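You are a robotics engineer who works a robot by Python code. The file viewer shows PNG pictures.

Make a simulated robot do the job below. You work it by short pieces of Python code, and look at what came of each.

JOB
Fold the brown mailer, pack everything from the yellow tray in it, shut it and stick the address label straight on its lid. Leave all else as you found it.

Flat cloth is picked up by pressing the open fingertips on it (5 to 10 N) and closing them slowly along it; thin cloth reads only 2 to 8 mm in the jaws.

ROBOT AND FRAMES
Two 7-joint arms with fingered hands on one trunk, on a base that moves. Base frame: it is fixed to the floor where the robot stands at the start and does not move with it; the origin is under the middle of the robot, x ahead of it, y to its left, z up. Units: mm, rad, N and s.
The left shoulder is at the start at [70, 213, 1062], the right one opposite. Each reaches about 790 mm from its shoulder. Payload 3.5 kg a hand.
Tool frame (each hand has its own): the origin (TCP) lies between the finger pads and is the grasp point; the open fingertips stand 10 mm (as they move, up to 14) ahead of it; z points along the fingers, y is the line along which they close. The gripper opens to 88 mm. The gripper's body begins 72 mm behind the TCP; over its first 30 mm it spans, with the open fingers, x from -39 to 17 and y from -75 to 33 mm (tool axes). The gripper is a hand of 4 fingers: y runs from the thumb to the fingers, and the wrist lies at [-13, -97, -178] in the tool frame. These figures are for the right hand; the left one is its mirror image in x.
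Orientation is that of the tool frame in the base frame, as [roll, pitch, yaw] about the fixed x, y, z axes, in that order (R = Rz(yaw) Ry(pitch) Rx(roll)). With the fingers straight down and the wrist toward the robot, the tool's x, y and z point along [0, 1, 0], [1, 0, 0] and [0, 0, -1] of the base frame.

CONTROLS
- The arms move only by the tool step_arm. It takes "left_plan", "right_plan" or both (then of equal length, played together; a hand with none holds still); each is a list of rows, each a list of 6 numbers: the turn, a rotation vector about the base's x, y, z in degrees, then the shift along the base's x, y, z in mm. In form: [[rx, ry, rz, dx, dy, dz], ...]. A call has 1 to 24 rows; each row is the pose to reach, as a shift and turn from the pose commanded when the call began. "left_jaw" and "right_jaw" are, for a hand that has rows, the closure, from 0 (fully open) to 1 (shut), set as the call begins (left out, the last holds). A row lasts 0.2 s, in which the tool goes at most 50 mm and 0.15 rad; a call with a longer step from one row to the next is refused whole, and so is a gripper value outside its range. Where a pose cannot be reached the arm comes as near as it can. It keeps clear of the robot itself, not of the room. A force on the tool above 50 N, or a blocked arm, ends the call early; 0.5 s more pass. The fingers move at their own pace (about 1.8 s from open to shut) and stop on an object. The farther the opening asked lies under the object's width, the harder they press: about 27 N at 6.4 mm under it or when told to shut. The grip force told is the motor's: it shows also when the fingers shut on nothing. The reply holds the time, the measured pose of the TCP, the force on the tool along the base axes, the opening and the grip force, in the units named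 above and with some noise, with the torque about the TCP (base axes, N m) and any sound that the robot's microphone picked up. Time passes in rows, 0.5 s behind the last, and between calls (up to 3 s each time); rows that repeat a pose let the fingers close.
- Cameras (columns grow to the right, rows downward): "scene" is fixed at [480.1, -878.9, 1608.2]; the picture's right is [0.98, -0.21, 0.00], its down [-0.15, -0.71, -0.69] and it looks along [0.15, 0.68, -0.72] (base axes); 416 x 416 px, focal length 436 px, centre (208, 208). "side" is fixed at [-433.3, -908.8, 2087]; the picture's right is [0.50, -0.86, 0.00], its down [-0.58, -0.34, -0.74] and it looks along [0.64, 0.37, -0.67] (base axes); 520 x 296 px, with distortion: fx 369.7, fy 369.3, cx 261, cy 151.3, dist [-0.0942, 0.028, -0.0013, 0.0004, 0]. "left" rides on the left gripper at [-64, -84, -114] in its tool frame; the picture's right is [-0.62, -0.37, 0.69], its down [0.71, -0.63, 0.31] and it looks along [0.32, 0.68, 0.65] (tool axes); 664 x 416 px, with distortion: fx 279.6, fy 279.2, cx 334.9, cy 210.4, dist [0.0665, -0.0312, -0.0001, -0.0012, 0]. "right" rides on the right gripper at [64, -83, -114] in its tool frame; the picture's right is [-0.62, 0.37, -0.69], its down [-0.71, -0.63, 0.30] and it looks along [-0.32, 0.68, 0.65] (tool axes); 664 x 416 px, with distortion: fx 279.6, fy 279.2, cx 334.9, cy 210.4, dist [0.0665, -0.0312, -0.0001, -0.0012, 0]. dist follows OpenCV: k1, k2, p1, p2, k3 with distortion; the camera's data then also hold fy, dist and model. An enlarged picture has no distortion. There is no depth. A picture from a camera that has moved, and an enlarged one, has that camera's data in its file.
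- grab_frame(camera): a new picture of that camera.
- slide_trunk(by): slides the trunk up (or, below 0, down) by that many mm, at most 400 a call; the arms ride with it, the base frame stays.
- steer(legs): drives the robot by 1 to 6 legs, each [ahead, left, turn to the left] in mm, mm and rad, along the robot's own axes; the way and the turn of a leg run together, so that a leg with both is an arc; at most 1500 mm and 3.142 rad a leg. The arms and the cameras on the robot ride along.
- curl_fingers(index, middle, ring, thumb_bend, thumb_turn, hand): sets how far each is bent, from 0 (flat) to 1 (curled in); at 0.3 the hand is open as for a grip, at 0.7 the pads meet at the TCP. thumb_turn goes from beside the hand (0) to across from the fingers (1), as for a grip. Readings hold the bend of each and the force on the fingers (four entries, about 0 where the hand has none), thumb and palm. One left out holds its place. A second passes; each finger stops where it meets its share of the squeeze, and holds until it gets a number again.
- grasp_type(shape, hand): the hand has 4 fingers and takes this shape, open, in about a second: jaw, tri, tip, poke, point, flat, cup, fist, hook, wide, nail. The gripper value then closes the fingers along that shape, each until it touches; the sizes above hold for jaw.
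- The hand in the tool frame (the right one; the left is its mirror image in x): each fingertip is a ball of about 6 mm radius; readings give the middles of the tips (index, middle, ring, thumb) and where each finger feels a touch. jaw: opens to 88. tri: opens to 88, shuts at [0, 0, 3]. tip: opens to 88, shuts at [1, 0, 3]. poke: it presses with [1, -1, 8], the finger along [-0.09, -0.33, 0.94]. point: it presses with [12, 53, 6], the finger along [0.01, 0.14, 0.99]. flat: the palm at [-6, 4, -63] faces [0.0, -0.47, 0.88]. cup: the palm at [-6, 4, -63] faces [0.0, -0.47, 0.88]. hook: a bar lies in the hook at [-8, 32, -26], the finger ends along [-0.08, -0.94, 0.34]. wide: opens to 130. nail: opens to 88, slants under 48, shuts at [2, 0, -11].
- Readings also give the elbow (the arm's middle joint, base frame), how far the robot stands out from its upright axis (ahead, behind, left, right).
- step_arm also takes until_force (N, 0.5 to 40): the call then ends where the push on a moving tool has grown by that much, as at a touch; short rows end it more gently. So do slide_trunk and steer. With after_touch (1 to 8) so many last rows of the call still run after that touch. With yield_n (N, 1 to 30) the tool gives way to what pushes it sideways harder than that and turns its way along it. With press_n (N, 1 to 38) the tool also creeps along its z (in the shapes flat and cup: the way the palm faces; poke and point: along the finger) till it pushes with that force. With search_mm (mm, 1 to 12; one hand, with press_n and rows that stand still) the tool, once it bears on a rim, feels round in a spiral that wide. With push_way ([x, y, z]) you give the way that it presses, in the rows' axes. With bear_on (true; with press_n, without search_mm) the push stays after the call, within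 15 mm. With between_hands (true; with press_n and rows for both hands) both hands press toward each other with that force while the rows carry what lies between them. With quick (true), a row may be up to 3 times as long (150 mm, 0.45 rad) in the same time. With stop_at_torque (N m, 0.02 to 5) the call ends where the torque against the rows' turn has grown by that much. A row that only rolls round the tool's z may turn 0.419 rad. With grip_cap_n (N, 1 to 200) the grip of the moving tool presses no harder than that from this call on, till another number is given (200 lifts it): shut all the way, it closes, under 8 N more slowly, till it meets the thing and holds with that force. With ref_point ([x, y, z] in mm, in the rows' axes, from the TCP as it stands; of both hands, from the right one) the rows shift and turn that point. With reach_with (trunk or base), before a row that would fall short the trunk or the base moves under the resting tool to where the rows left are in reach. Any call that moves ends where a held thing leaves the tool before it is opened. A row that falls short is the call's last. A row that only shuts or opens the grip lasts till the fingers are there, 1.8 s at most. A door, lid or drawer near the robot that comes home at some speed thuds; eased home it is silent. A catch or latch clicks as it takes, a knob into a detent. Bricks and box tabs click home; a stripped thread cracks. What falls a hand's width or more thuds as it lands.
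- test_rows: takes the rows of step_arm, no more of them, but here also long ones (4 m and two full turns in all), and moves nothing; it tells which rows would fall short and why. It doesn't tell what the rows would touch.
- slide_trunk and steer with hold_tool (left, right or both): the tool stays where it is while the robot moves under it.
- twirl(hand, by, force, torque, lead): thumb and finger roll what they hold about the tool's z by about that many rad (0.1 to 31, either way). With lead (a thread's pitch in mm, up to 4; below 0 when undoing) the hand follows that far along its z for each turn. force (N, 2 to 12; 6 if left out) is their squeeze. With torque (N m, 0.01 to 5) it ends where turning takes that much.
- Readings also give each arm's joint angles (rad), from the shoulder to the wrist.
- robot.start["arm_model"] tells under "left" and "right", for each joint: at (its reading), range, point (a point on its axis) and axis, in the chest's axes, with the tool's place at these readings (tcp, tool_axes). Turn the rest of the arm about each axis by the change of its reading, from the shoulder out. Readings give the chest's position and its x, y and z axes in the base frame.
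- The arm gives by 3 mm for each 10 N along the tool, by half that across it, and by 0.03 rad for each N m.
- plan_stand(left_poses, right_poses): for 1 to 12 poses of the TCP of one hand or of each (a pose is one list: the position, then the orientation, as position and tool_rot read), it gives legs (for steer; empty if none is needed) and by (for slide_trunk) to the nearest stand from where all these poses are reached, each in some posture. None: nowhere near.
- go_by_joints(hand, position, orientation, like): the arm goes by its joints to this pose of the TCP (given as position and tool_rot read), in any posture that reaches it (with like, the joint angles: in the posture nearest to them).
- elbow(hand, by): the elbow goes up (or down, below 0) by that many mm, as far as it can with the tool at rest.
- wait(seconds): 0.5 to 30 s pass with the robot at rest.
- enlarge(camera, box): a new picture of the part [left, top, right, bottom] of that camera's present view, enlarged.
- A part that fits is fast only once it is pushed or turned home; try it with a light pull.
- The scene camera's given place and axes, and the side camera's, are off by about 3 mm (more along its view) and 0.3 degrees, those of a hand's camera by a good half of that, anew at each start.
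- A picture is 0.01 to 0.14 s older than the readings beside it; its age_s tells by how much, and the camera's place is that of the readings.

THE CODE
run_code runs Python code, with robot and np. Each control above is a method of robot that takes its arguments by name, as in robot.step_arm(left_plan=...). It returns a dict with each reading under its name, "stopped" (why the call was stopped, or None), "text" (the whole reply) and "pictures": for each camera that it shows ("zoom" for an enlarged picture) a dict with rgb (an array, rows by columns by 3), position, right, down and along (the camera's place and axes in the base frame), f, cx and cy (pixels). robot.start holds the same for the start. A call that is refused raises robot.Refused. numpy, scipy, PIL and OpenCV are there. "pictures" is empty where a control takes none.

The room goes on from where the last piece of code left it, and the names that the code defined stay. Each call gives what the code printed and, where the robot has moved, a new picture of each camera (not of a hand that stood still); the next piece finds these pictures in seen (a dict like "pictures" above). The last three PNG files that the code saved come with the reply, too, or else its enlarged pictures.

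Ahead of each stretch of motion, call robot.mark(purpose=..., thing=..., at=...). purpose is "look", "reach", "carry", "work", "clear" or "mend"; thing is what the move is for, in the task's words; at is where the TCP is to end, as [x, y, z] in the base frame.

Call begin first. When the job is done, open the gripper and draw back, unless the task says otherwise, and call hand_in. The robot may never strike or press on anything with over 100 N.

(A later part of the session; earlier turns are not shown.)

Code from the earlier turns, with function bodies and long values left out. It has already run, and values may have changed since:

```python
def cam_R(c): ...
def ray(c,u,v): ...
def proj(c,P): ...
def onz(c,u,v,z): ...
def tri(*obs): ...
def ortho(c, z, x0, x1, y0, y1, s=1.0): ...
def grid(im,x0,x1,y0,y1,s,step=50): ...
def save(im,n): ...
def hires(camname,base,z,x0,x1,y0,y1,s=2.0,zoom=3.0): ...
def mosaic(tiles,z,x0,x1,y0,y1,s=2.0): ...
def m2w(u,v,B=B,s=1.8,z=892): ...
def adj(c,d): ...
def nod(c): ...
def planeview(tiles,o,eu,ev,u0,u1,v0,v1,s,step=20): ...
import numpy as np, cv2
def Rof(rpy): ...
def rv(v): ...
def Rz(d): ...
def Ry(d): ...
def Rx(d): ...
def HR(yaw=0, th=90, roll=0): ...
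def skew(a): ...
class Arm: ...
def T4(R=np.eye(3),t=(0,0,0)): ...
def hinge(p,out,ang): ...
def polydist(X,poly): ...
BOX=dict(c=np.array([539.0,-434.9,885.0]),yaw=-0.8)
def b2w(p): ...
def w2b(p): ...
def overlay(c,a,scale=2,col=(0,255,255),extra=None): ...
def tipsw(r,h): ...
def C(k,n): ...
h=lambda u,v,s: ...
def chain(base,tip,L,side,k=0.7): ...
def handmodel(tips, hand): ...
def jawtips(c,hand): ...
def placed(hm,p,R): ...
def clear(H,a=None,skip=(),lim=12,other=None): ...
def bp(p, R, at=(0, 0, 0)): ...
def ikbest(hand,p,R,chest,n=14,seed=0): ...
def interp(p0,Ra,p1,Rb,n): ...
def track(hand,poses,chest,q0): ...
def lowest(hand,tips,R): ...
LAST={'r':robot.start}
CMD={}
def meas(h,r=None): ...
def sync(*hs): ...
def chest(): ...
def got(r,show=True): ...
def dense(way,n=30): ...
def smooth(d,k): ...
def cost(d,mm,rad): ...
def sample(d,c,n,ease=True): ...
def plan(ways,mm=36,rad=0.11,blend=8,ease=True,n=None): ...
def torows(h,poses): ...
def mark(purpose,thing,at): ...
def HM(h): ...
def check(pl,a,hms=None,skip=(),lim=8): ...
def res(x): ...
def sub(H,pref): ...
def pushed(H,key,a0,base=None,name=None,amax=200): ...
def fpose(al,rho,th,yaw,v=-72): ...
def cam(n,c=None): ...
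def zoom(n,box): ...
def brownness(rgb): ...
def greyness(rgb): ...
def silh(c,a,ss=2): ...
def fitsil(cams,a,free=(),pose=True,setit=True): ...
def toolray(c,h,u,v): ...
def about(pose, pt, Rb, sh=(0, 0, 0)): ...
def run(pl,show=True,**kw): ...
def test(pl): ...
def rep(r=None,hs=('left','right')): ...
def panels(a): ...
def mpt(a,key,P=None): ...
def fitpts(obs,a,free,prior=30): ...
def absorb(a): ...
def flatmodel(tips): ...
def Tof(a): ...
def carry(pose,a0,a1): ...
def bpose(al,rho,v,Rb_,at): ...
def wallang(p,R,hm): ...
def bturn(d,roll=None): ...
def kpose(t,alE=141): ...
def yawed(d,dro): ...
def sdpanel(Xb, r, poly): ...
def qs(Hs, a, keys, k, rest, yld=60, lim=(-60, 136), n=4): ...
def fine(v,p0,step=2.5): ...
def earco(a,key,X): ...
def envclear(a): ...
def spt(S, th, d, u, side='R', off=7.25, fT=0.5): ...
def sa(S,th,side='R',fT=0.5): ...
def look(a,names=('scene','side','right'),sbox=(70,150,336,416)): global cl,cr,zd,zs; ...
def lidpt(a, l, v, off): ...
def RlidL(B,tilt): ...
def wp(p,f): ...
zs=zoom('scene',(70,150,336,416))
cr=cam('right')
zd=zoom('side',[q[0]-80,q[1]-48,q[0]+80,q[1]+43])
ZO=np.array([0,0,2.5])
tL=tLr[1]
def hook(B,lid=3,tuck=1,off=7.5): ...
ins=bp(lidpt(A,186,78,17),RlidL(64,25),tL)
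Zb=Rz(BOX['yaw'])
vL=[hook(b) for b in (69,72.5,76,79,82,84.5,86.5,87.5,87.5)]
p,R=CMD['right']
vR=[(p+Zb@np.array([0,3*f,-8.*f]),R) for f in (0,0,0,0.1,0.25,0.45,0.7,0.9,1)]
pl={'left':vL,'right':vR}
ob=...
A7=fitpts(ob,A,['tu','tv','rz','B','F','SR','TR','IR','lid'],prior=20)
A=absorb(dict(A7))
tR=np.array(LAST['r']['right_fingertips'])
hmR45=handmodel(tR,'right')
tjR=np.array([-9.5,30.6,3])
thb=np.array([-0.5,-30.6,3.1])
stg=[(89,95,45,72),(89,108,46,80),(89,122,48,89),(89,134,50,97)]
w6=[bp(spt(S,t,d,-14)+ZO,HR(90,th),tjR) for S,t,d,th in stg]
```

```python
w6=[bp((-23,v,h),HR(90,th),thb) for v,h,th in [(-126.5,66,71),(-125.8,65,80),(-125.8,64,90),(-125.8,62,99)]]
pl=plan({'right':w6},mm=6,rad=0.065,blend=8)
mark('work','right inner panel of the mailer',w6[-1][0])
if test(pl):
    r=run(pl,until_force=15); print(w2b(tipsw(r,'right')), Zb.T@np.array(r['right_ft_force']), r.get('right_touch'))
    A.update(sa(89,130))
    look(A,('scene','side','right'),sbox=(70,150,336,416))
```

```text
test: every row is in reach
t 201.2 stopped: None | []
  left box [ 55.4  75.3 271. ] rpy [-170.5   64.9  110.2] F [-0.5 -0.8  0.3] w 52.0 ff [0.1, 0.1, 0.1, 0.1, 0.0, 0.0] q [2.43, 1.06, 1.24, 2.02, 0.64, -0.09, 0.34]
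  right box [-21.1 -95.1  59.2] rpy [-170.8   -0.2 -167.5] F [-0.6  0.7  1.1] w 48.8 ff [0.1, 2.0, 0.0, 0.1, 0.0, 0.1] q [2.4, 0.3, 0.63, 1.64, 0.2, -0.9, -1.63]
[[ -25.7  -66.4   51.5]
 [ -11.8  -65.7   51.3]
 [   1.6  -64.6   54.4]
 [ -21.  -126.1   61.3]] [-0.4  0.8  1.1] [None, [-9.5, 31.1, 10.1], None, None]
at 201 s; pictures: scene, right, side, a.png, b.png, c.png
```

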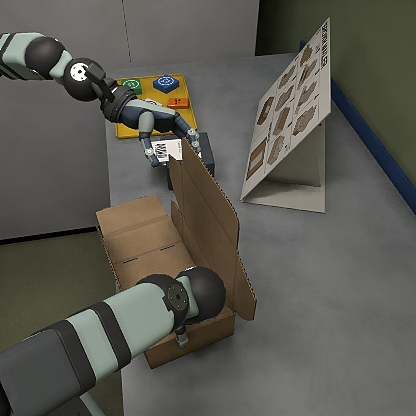

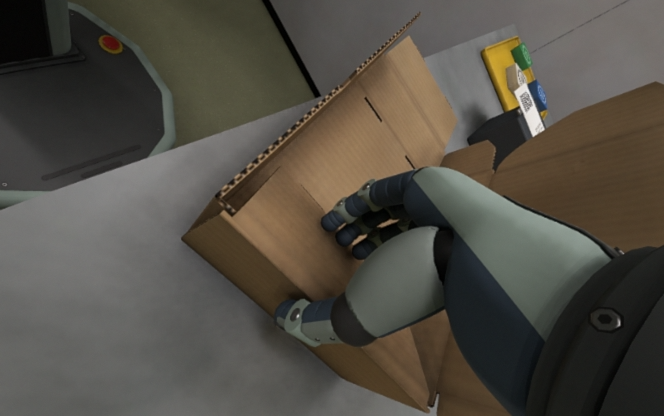

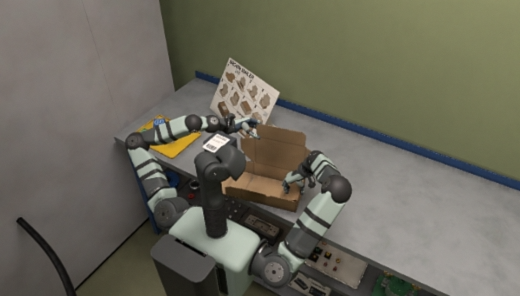

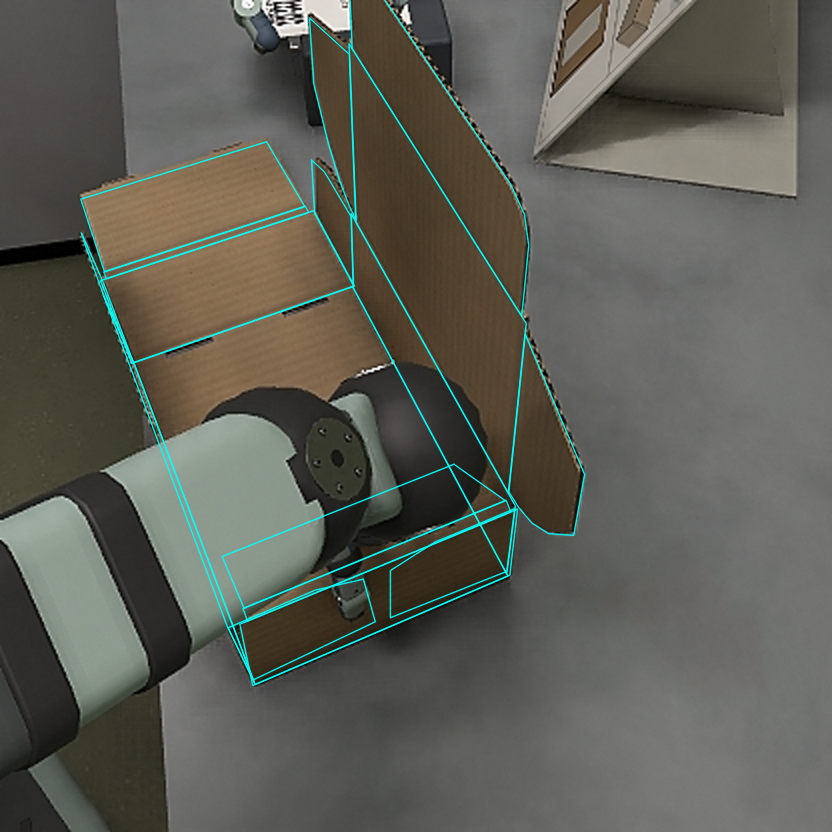

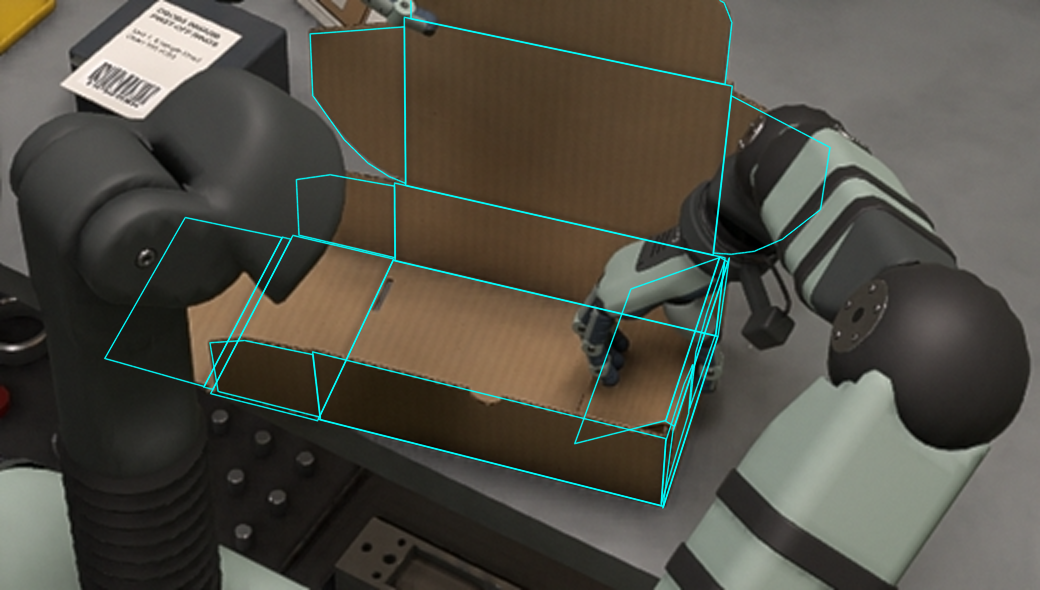

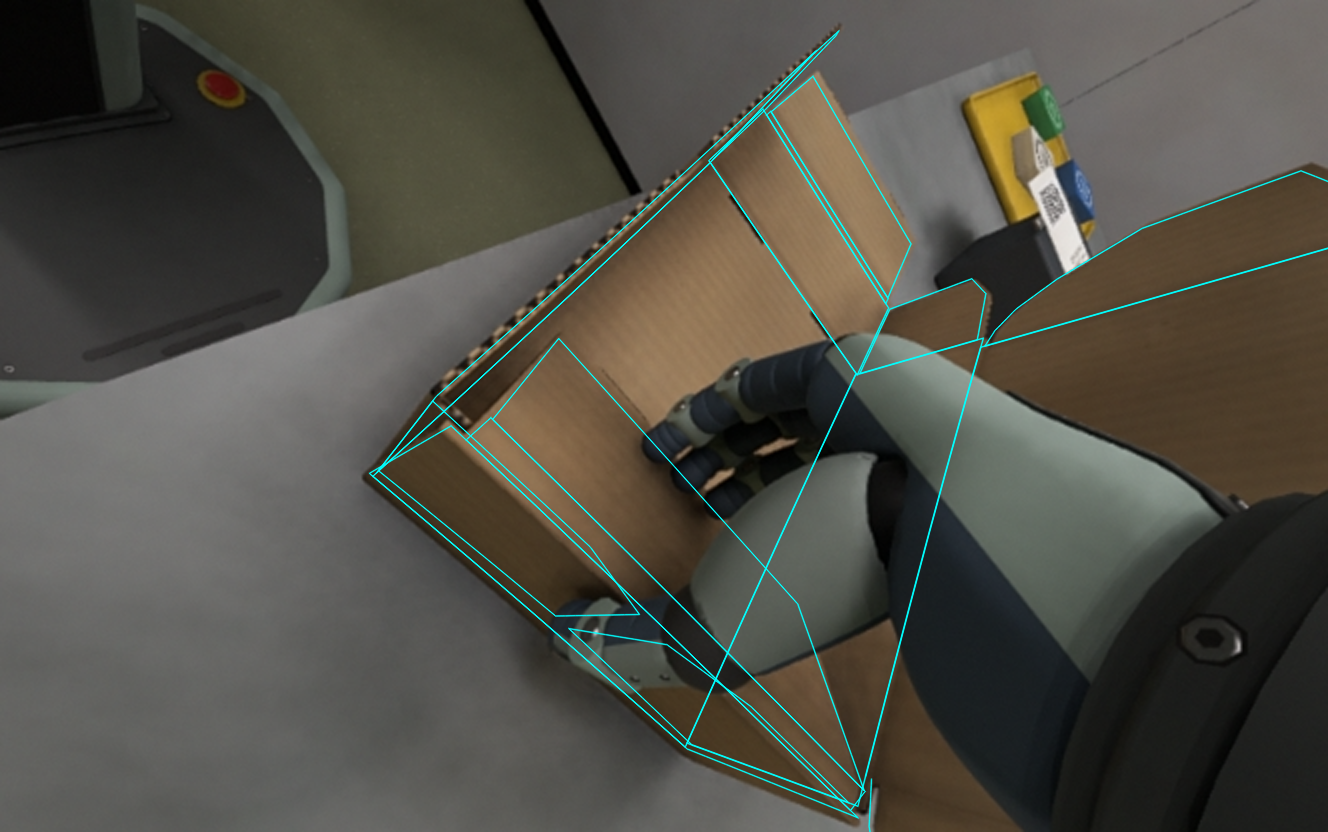

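```python
endp=bp((-21,-114.5,44),HR(90,92))
v=plan({'right':[endp]},n=9,ease=False)['right']
pl={'right':[CMD['right']]+v+[endp]*3}
mark('work','right inner panel of the mailer, tabs into the slots',endp[0])
if test(pl):
    r=run(pl,right_jaw=1.0); print(r['text'][-400:]); print(w2b(tipsw(r,'right')), r.get('right_touch'),r['right_grasp_force'])
    A.update(sa(90,180))
    look(A,('scene','side','right'),sbox=(70,150,336,416))
```

```text
test: every row is in reach
t 204.6 stopped: None | []
  left box [ 55.1  75.1 271.2] rpy [-170.5   64.9  110.2] F [-0.4  0.1 -0.5] w 52.0 ff [0.1, 0.2, 0.1, 0.0, 0.1, 0.0] q [2.43, 1.06, 1.24, 2.02, 0.64, -0.09, 0.34]
  right box [ -20.3 -113.3   45.3] rpy [-178.1   -0.4 -167.3] F [-2.2  1.2  3. ] w 16.6 ff [9.9, 5.0, 1.0, 0.0, 15.4, 0.1] q [2.33, 0.41, 0.61, 1.63, 0.13, -0.92, -1.69]
 0.407, 0.606, 1.627, 0.127, -0.916, -1.688]
right_elbow: [320.7, -765.2, 1235.4]
right joints allow a turn about the tool's z of: [2.967, -1.92]
trunk travel left (down, up): [-626.0, 214.0]
robot x, y, heading: [33.3, -450.7, -0.004]
stands out: [567.0, 265.0, 528.0, 388.0]
chest position: [36.4, -450.1, 1062.5]
chest axes: [[1.0, -0.0032, -0.0024], [0.0032, 1.0, -0.0009], [0.0024, 0.0008, 1.0]]
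[[ -25.8 -101.9   41.7]
 [ -11.   -99.8   41.8]
 [   1.5 -100.7   44.8]
 [ -20.9 -128.8   43.9]] [[5.0, 9.0, 3.3], [-10.6, 8.4, 5.2], [-22.7, 8.3, 0.3], [0.4, -10.9, 3.0]] 20.5
at 205 s; pictures: scene, right, side, a.png, b.png, c.png
```

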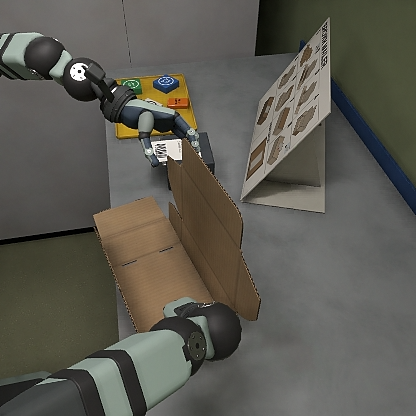

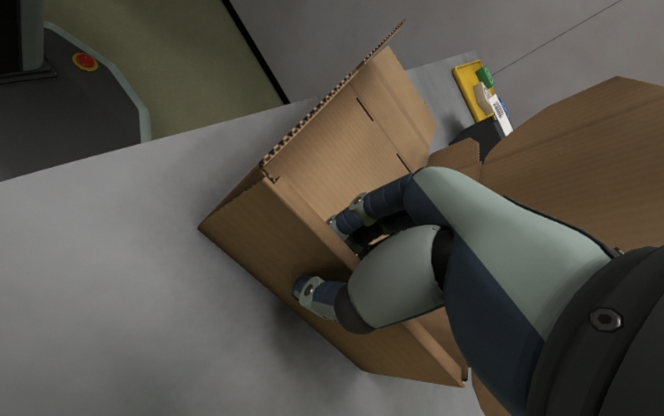

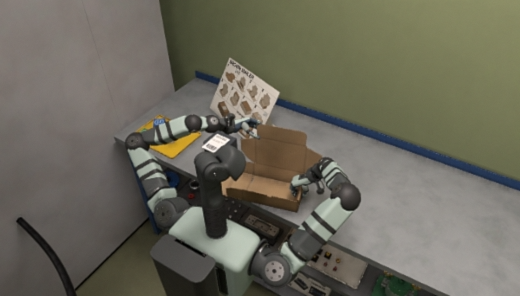

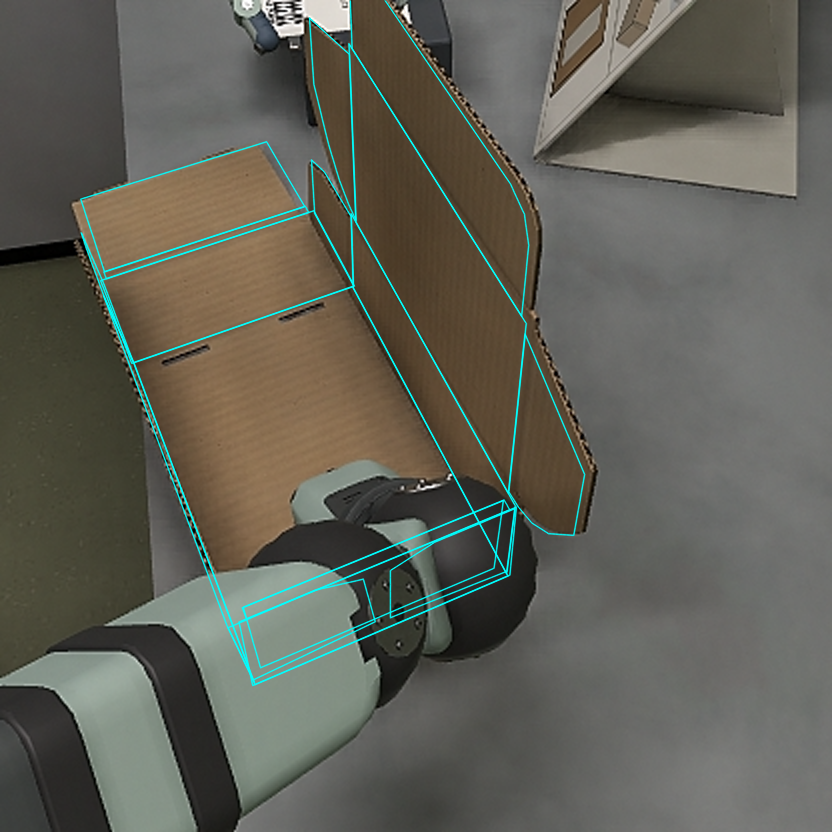

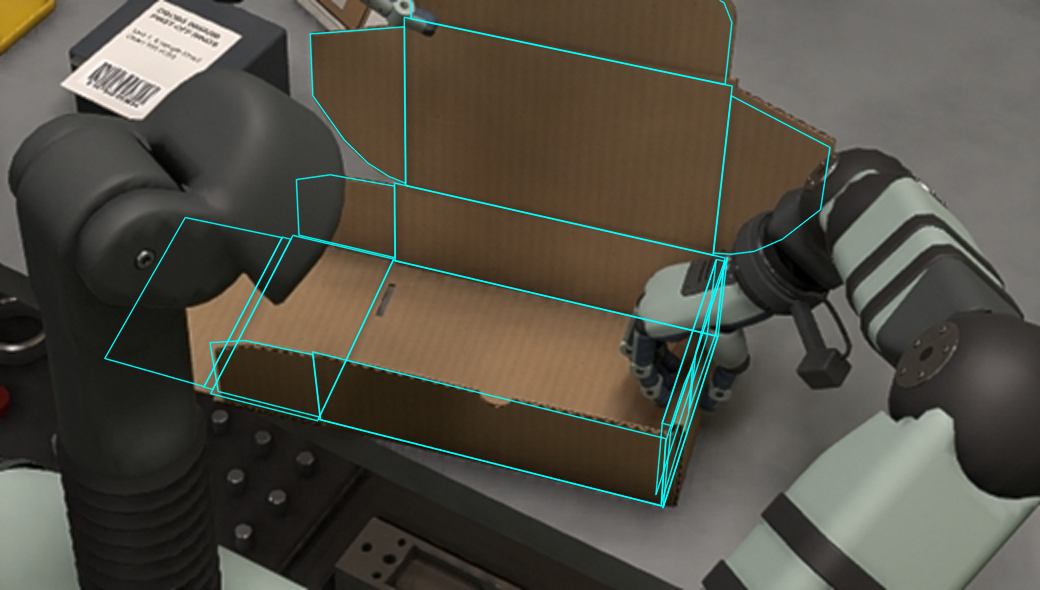

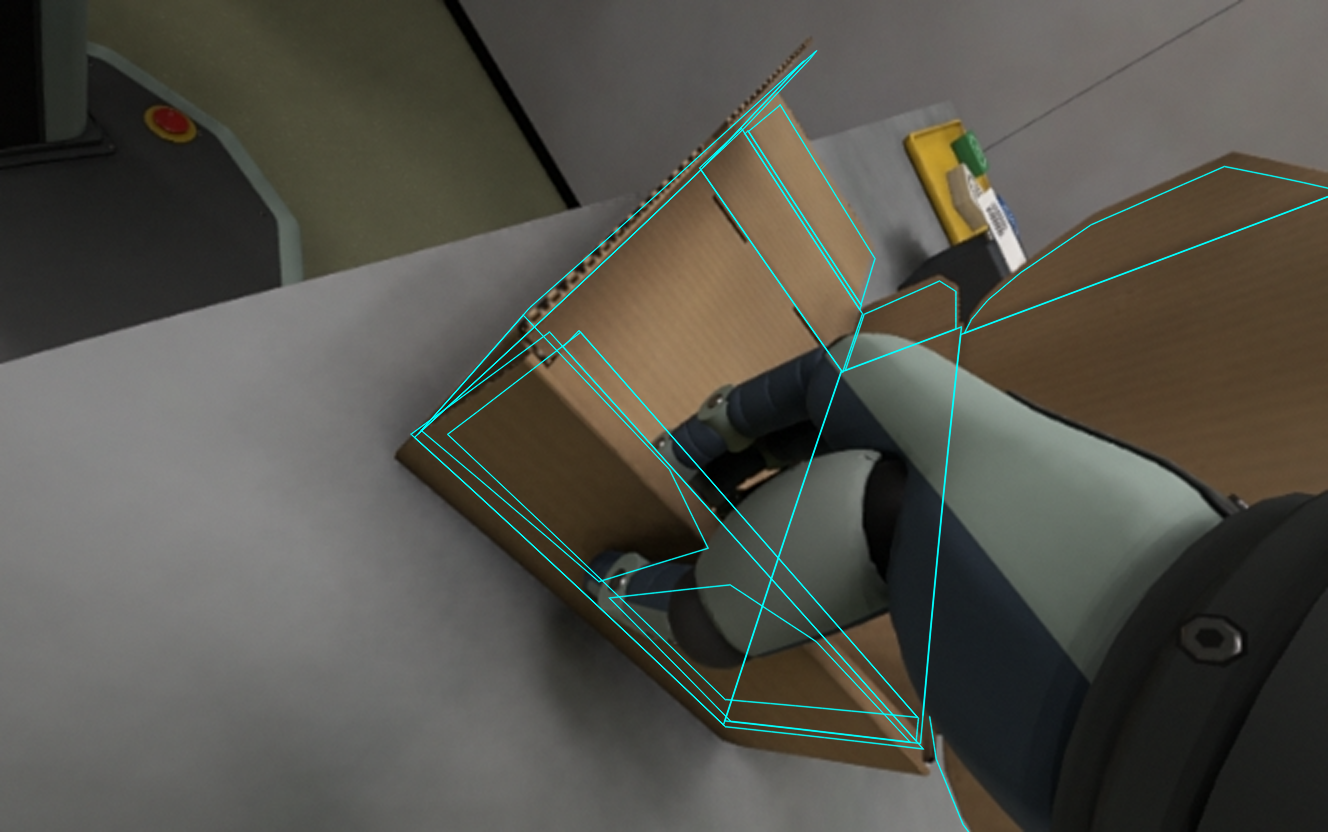

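```python
r=got(robot.step_arm(right_plan=[[0]*6],right_jaw=1.0)); print([l for l in r['text'].split('\n') if 'ound' in l or 'click' in l], r['right_grasp_force'], w2b(tipsw(r,'right')))
cl=cam('left'); print(proj(cl,b2w(np.array([[40,-112,0],[-40,-112,0],[40,-112,70.]]))))
zr=zoom('right',[200,110,360,210]); zr2=zoom('right',[380,300,540,400])
save(cv2.resize(cl['rgb'],None,fx=2,fy=2),'a.png'); save(cv2.resize(zr['rgb'],None,fx=1.5,fy=1.5),'b.png'); save(cv2.resize(zr2['rgb'],None,fx=1.5,fy=1.5),'c.png')
```

```text
t 205.3 stopped: None | []
  left box [ 55.9  74.4 270.5] rpy [-170.6   64.9  110.2] F [ 0.3  0.1 -0.5] w 52.0 ff [0.1, 0.1, 0.1, 0.0, 0.0, 0.0] q [2.43, 1.06, 1.24, 2.02, 0.64, -0.09, 0.34]
  right box [ -18.4 -114.6   44.4] rpy [-178.1   -0.5 -167.4] F [-0.8 -0.4  3.7] w 15.2 ff [11.8, 4.7, 1.1, 0.1, 19.2, 0.0] q [2.33, 0.41, 0.6, 1.63, 0.13, -0.92, -1.69]
[] 25.7 [[ -23.  -105.2   41. ]
 [  -9.7 -104.1   42. ]
 [   4.8 -102.8   45.5]
 [ -17.5 -128.1   43.7]]
[[405.5 375.2]
 [440.6 447.2]
 [430.9 354.1]]
at 206 s; pictures: scene, right, side, a.png, b.png, c.png
```

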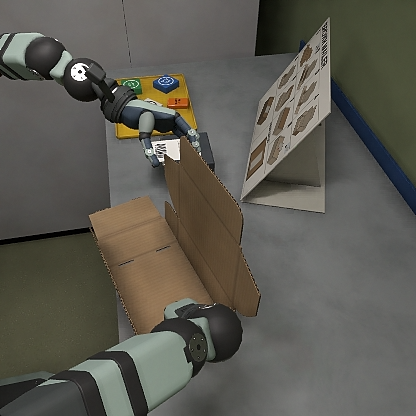

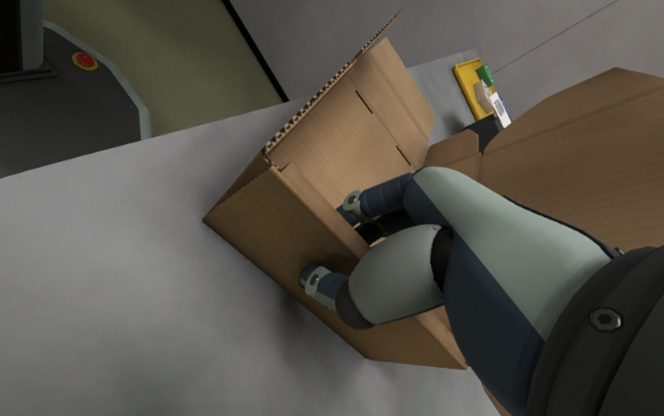

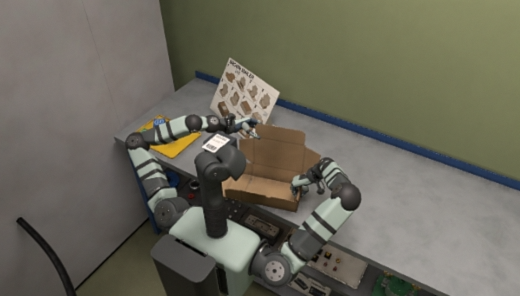

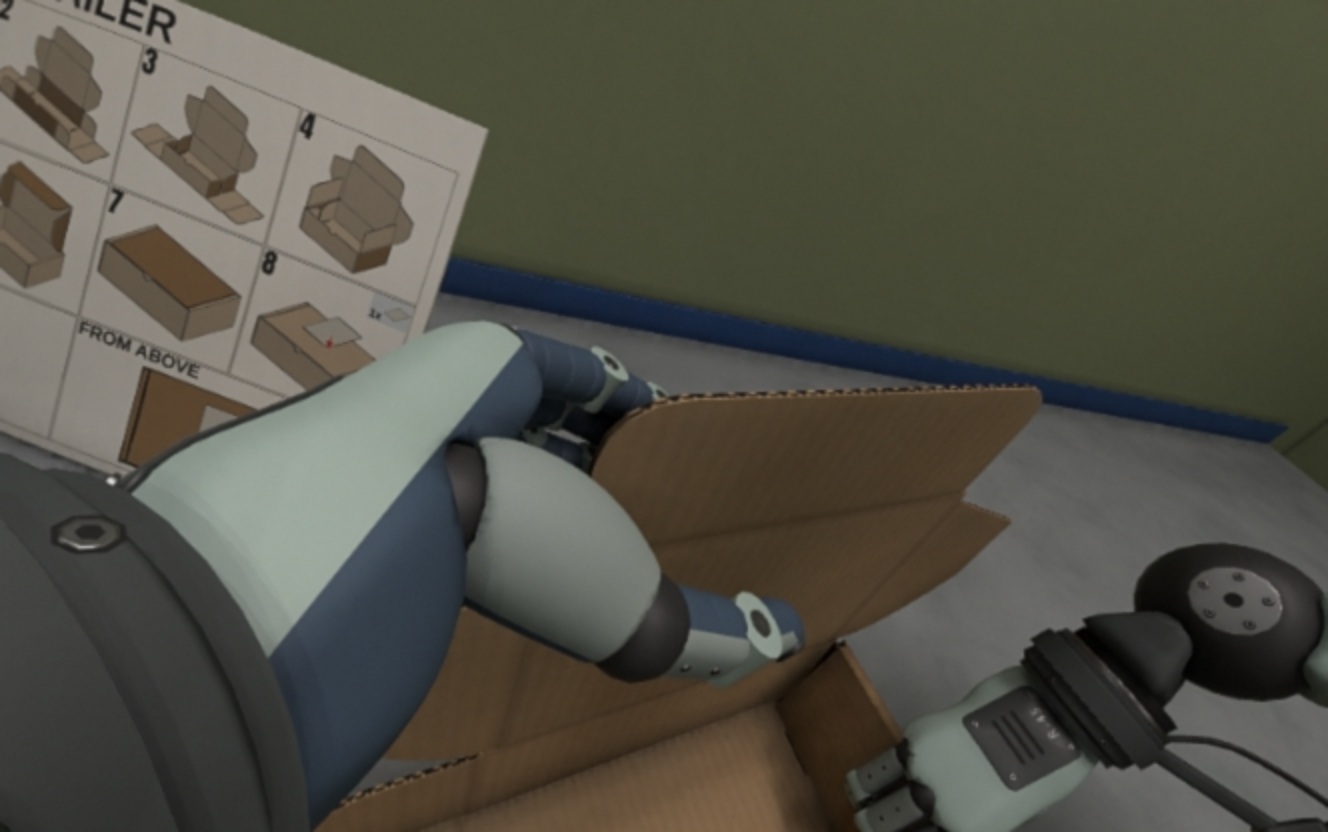

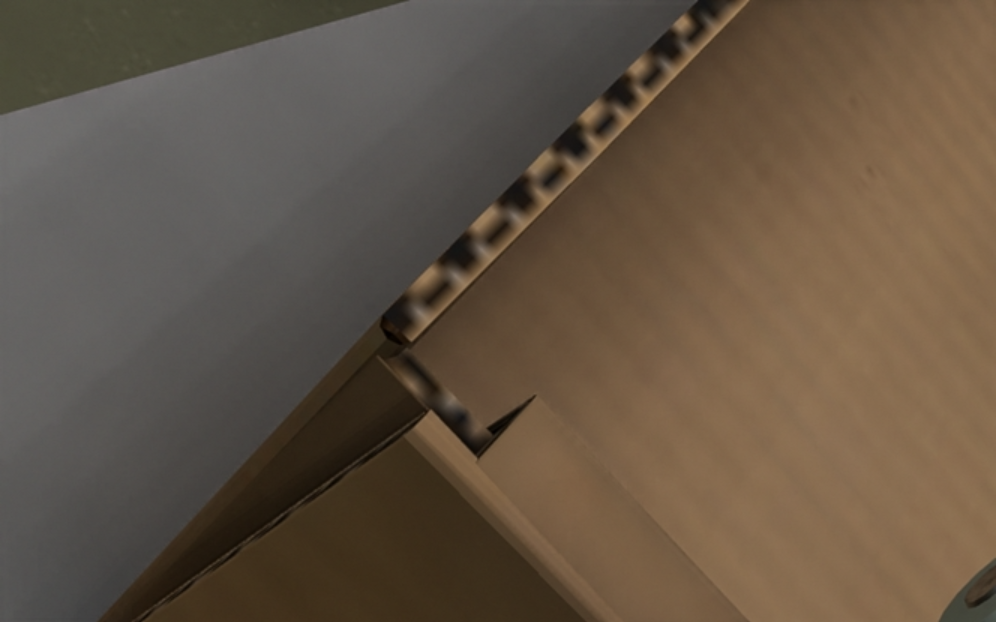

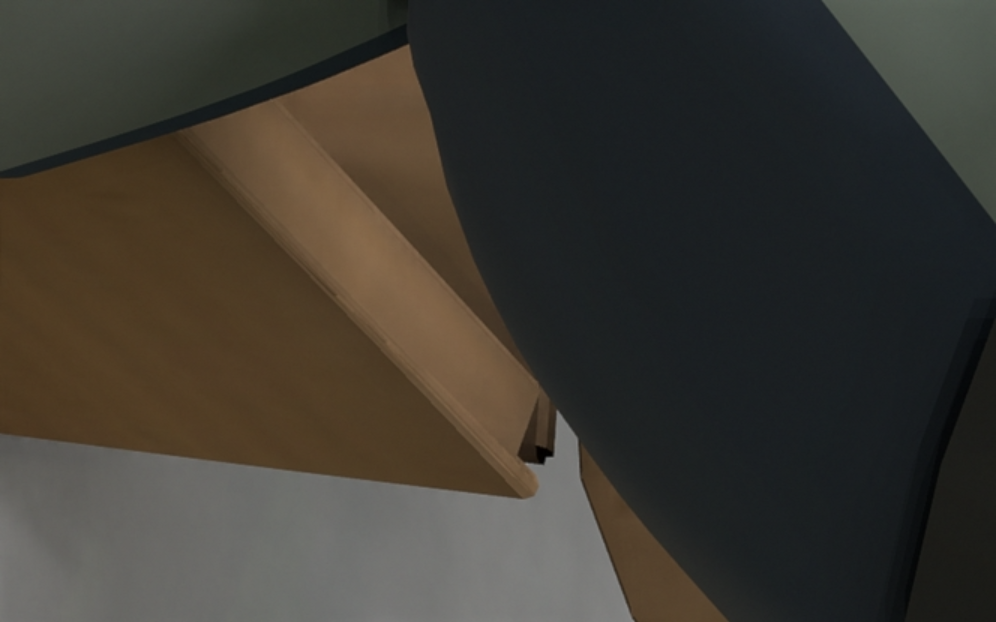

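```python
zl=zoom('left',[360,310,500,398]); zl2=zoom('left',[375,345,465,401])
q=proj(cam('side'),b2w((0,-110,30)))[0]; zd=zoom('side',[q[0]-44,q[1]-28,q[0]+44,q[1]+22])
def bright(im,g=2.2): return np.clip(im.astype(np.float32)*g,0,255).astype(np.uint8)
save(bright(cv2.resize(zl['rgb'],None,fx=2,fy=2,interpolation=cv2.INTER_CUBIC)),'a.png'); save(bright(cv2.resize(zd['rgb'],None,fx=2,fy=2,interpolation=cv2.INTER_CUBIC),1.6),'b.png')
zs=zoom('scene',(70,150,336,416)); cr=cam('right'); save(overlay(zs,dict(A,rz=3.5,tu=-5,tv=-3),2),'c.png')
```

```text
at 206 s; pictures: a.png, b.png, c.png
```

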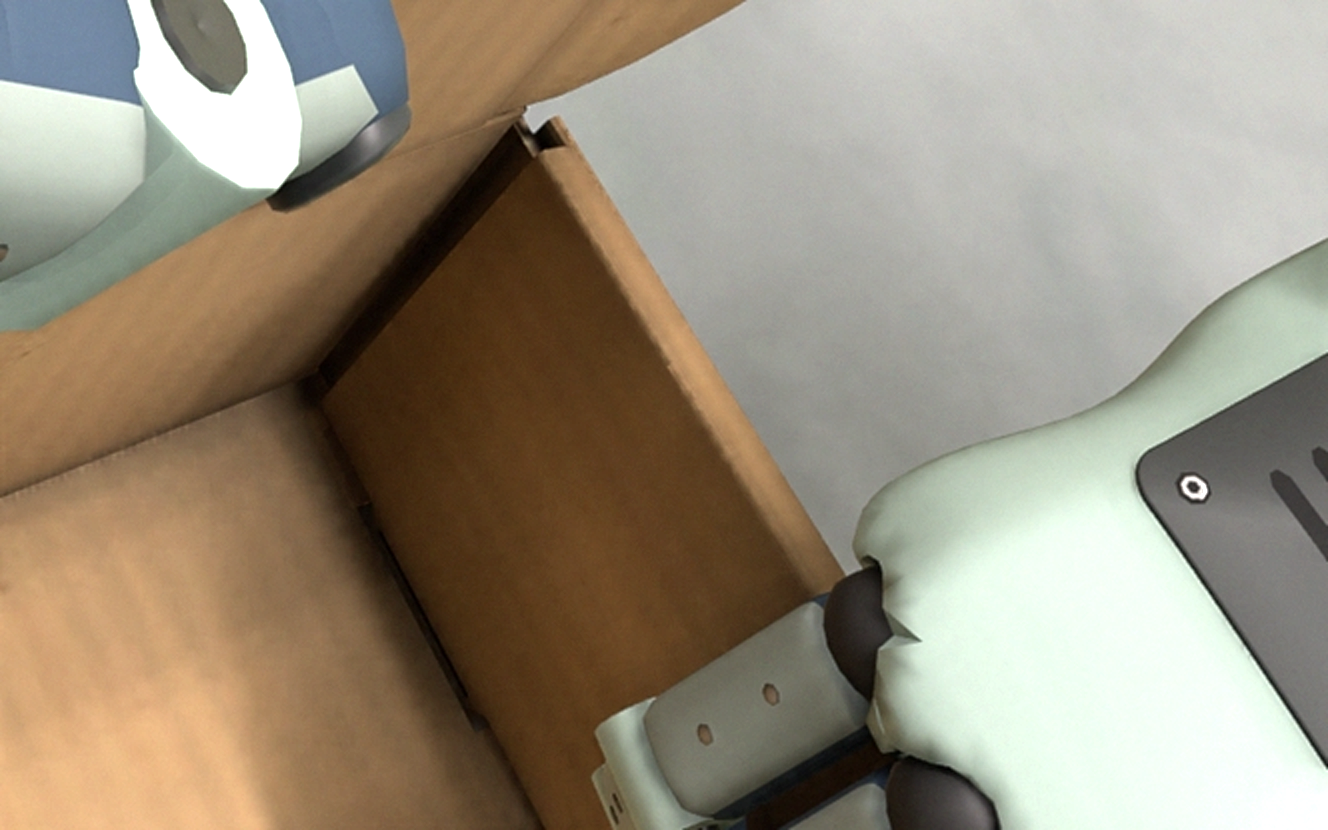

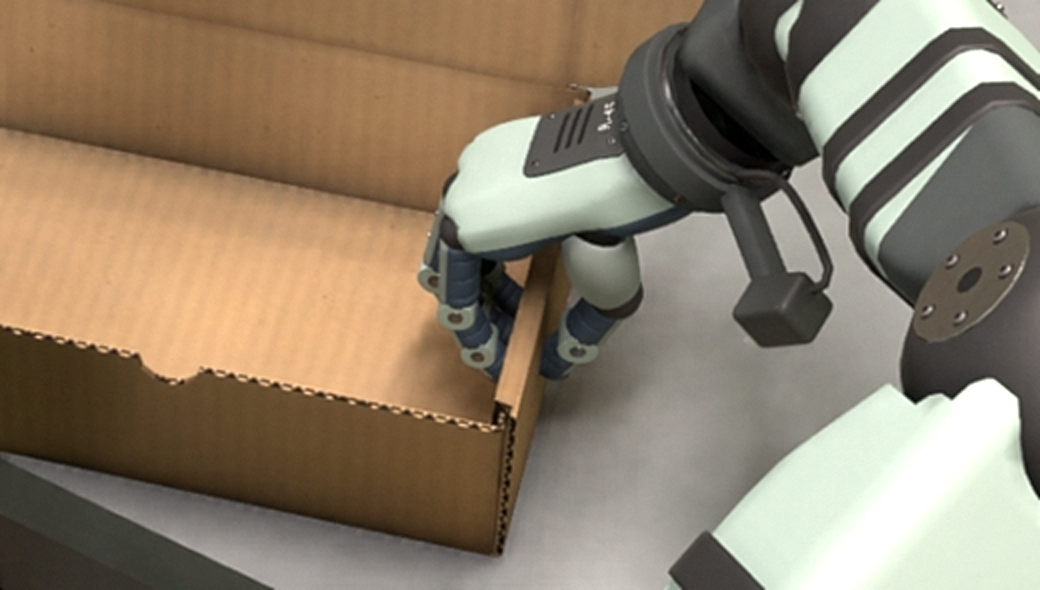

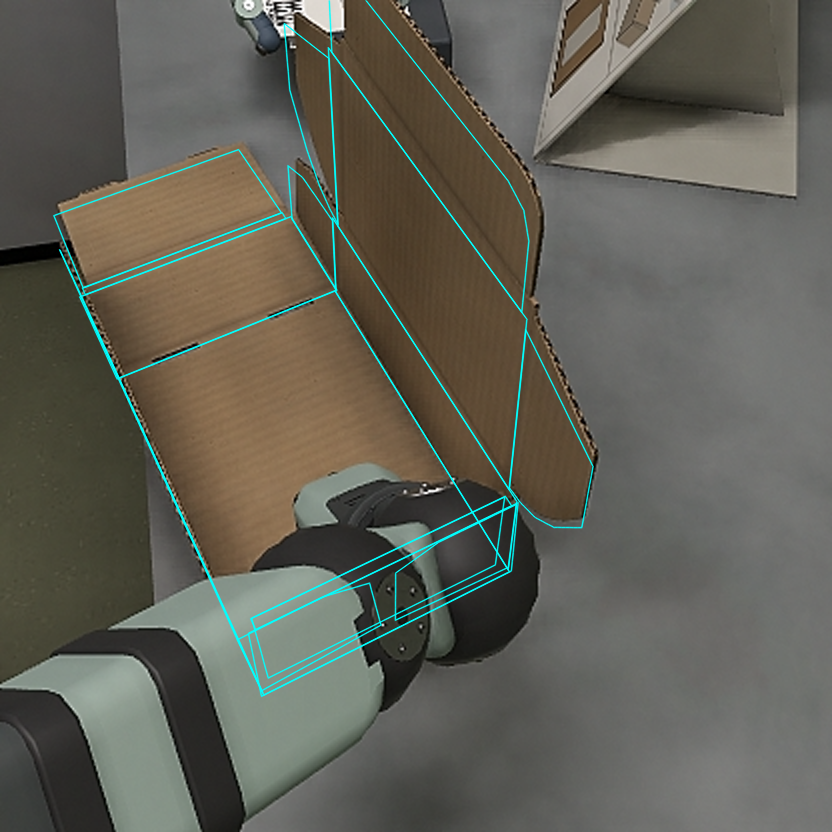

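```python
p,R=CMD['right']; Zb=Rz(BOX['yaw'])
q1=(p+Zb@np.array([3,3,-24.]),R)
pl={'right':[(p,R)]*2+plan({'right':[q1]},n=5)['right']}
mark('work','right inner panel of the mailer, tabs into the slots',q1[0])
def snd(r): return [l for l in r['text'].split('\n') if 'ound' in l or 'click' in l or 'heard' in l]
if test(pl):
    r=run(pl,right_jaw=0.68); print(snd(r),w2b(tipsw(r,'right')), r.get('right_touch'))
    if r['ok']:
        r=got(robot.step_arm(right_plan=[[0]*6]*6,right_jaw=1.0)); print(snd(r),w2b(tipsw(r,'right')), r.get('right_touch'),r['right_grasp_force'])
    zl=zoom('left',[360,310,500,398]); save(bright(cv2.resize(zl['rgb'],None,fx=2,fy=2,interpolation=cv2.INTER_CUBIC)),'a.png')
```

```text
test: every row is in reach
t 209.2 stopped: None | []
  left box [ 55.9  74.4 270. ] rpy [-170.6   64.9  110.2] F [0.  0.3 1.2] w 52.0 ff [0.2, 0.1, 0.1, 0.1, 0.0, 0.2] q [2.43, 1.06, 1.24, 2.02, 0.65, -0.09, 0.34]
  right box [ -16.3 -113.5   18. ] rpy [-178.    -0.5 -167.2] F [-0.1 -0.2 -0.2] w 28.0 ff [0.0, 0.1, 0.1, 0.0, 0.0, 0.0] q [2.28, 0.39, 0.59, 1.62, 0.11, -0.87, -1.71]
[] [[ -21.1  -93.4   14.3]
 [  -6.7  -93.1   14.2]
 [   6.8  -93.4   16.3]
 [ -16.  -134.5   16. ]] None
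t 211.3 stopped: None | []
  left box [ 55.9  74.4 270. ] rpy [-170.6   64.9  110.2] F [-0.6 -0.3 -0.1] w 52.0 ff [0.1, 0.2, 0.1, 0.1, 0.0, 0.0] q [2.43, 1.06, 1.24, 2.02, 0.65, -0.09, 0.34]
  right box [ -16.4 -113.4   17.9] rpy [-178.    -0.5 -167.2] F [ 0.3 -0.5 -0.6] w 4.8 ff [14.0, 6.1, 3.6, 0.1, 24.0, 0.0] q [2.28, 0.39, 0.59, 1.62, 0.11, -0.87, -1.71]
[] [[ -20.7 -108.6   14.5]
 [  -7.2 -107.7   14.9]
 [   6.8 -106.4   17.1]
 [ -16.1 -124.7   16.1]] [[4.5, 1.6, 3.3], [-9.1, 2.3, 1.9], [-22.9, 3.3, -0.1], [-0.4, -7.7, 1.7]] 26.4
at 211 s; pictures: scene, right, side, a.png
```

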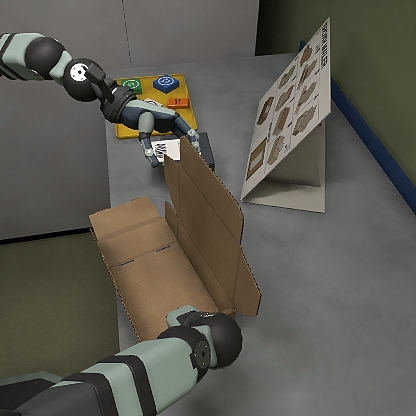

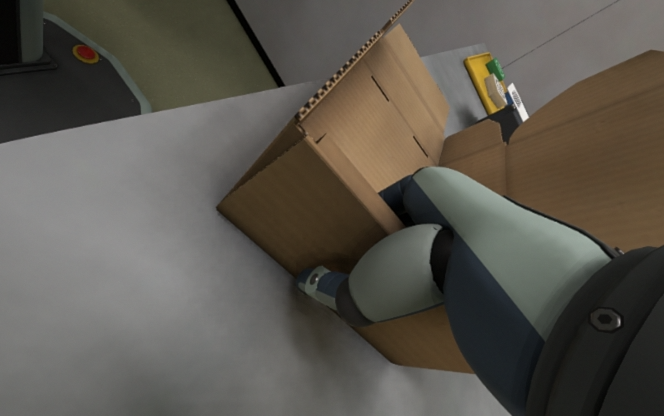

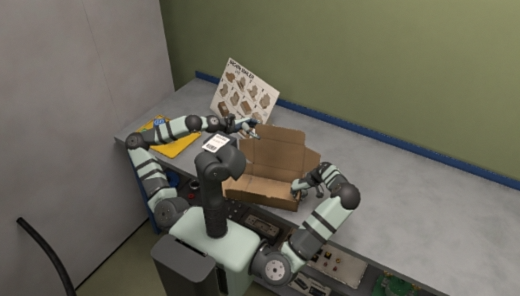

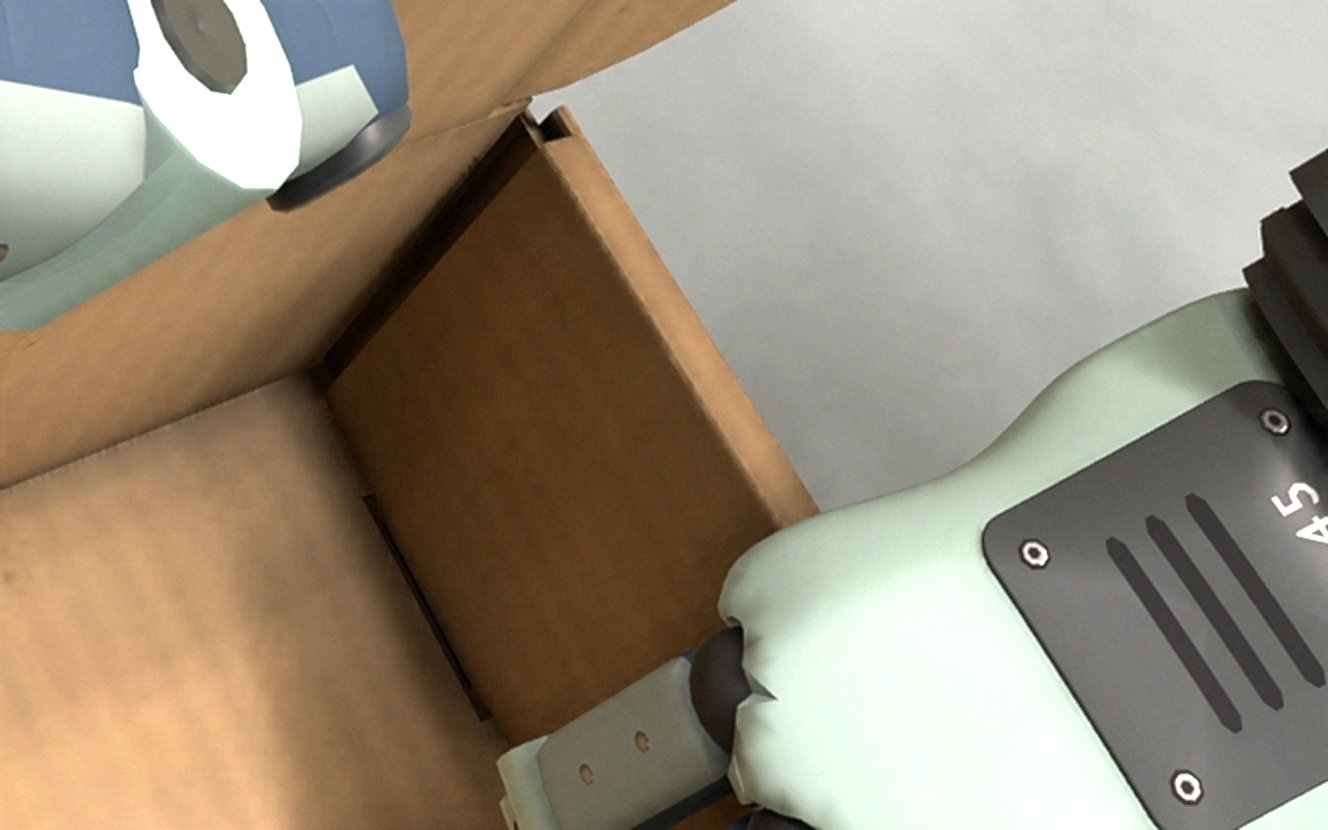

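```python
print(r['text']); print([k for k in r.keys()])
zl2=zoom('left',[385,355,430,384]); save(bright(cv2.resize(zl2['rgb'],None,fx=2,fy=2,interpolation=cv2.INTER_CUBIC),3.5),'a.png')
q=proj(cam('side'),b2w((0,-110,30)))[0]; zd=zoom('side',[q[0]-44,q[1]-28,q[0]+44,q[1]+22]); save(bright(cv2.resize(zd['rgb'],None,fx=2,fy=2,interpolation=cv2.INTER_CUBIC),1.6),'b.png')
zr=zoom('right',[200,80,400,205]); save(bright(cv2.resize(zr['rgb'],None,fx=2,fy=2),1.5),'c.png')
```

```text
clock: 211.3
left_position: [547.9, -338.5, 1151.0]
left_tool_rot: [-2.977, 1.132, 1.924]
left_ft_force: [-0.6, -0.3, -0.1]
left_mean force: [0.08, 0.06, 0.05]
left_wrist_torque: [0.03, 0.02, 0.01]
left_gripper_width: 52.0
left_grasp_force: 0.2
left_shape: jaw
left_bend: [0.46, 0.46, 0.46, 0.47, 1.0]
left_finger forces: [0.1, 0.2, 0.1, 0.1, 0.0, 0.0]
left_fingertips: [[-5.4, 32.9, 2.6], [9.3, 33.3, 3.5], [22.9, 33.2, 0.5], [0.1, -33.6, 2.7]]
left_joint angles: [2.433, 1.058, 1.243, 2.021, 0.646, -0.087, 0.335]
left_elbow: [219.2, 7.0, 1186.0]
right_position: [517.2, -537.4, 898.9]
right_tool_rot: [-3.106, -0.008, -2.918]
right_ft_force: [0.3, -0.5, -0.6]
right_mean force: [0.02, 0.04, 0.12]
right_wrist_torque: [0.05, 0.02, 0.1]
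right_gripper_width: 4.8
right_grasp_force: 26.4
right_shape: jaw
right_bend: [0.7, 0.7, 0.7, 0.64, 1.0]
right_finger forces: [14.0, 6.1, 3.6, 0.1, 24.0, 0.0]
right_fingertips: [[4.2, 5.0, 3.3], [-9.3, 5.8, 2.7], [-23.3, 6.8, 0.4], [-0.2, -11.2, 2.2]]
right_touch: [[4.5, 1.6, 3.3], [-9.1, 2.3, 1.9], [-22.9, 3.3, -0.1], [-0.4, -7.7, 1.7]]
right_joint angles: [2.276, 0.393, 0.588, 1.625, 0.108, -0.871, -1.71]
right_elbow: [329.0, -758.8, 1223.3]
right joints allow a turn about the tool's z of: [3.142, -1.92]
trunk travel left (down, up): [-626.0, 214.0]
robot x, y, heading: [33.3, -450.7, -0.004]
stands out: [567.0, 265.0, 528.0, 385.0]
chest position: [35.7, -449.9, 1061.4]
chest axes: [[1.0, -0.0033, -0.0032], [0.0033, 1.0, -0.0005], [0.0032, 0.0005, 1.0]]
['stopped', 'text', 'clock', 'left_position', 'left_tool_rot', 'left_ft_force', 'left_mean force', 'left_wrist_torque', 'left_gripper_width', 'left_grasp_force', 'left_shape', 'left_bend', 'left_finger forces', 'left_fingertips', 'left_joint angles', 'left_elbow', 'right_position', 'right_tool_rot', 'right_ft_force', 'right_mean force', 'right_wrist_torque', 'right_gripper_width', 'right_grasp_force', 'right_shape', 'right_bend', 'right_finger forces', 'right_fingertips', 'right_touch', 'right_joint angles', 'right_elbow', "right joints allow a turn about the tool's z of", 'trunk travel left (down, up)', 'robot x, y, heading', 'stands out', 'chest position', 'chest axes', 'pictures']
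at 211 s; pictures: a.png, b.png, c.png
```

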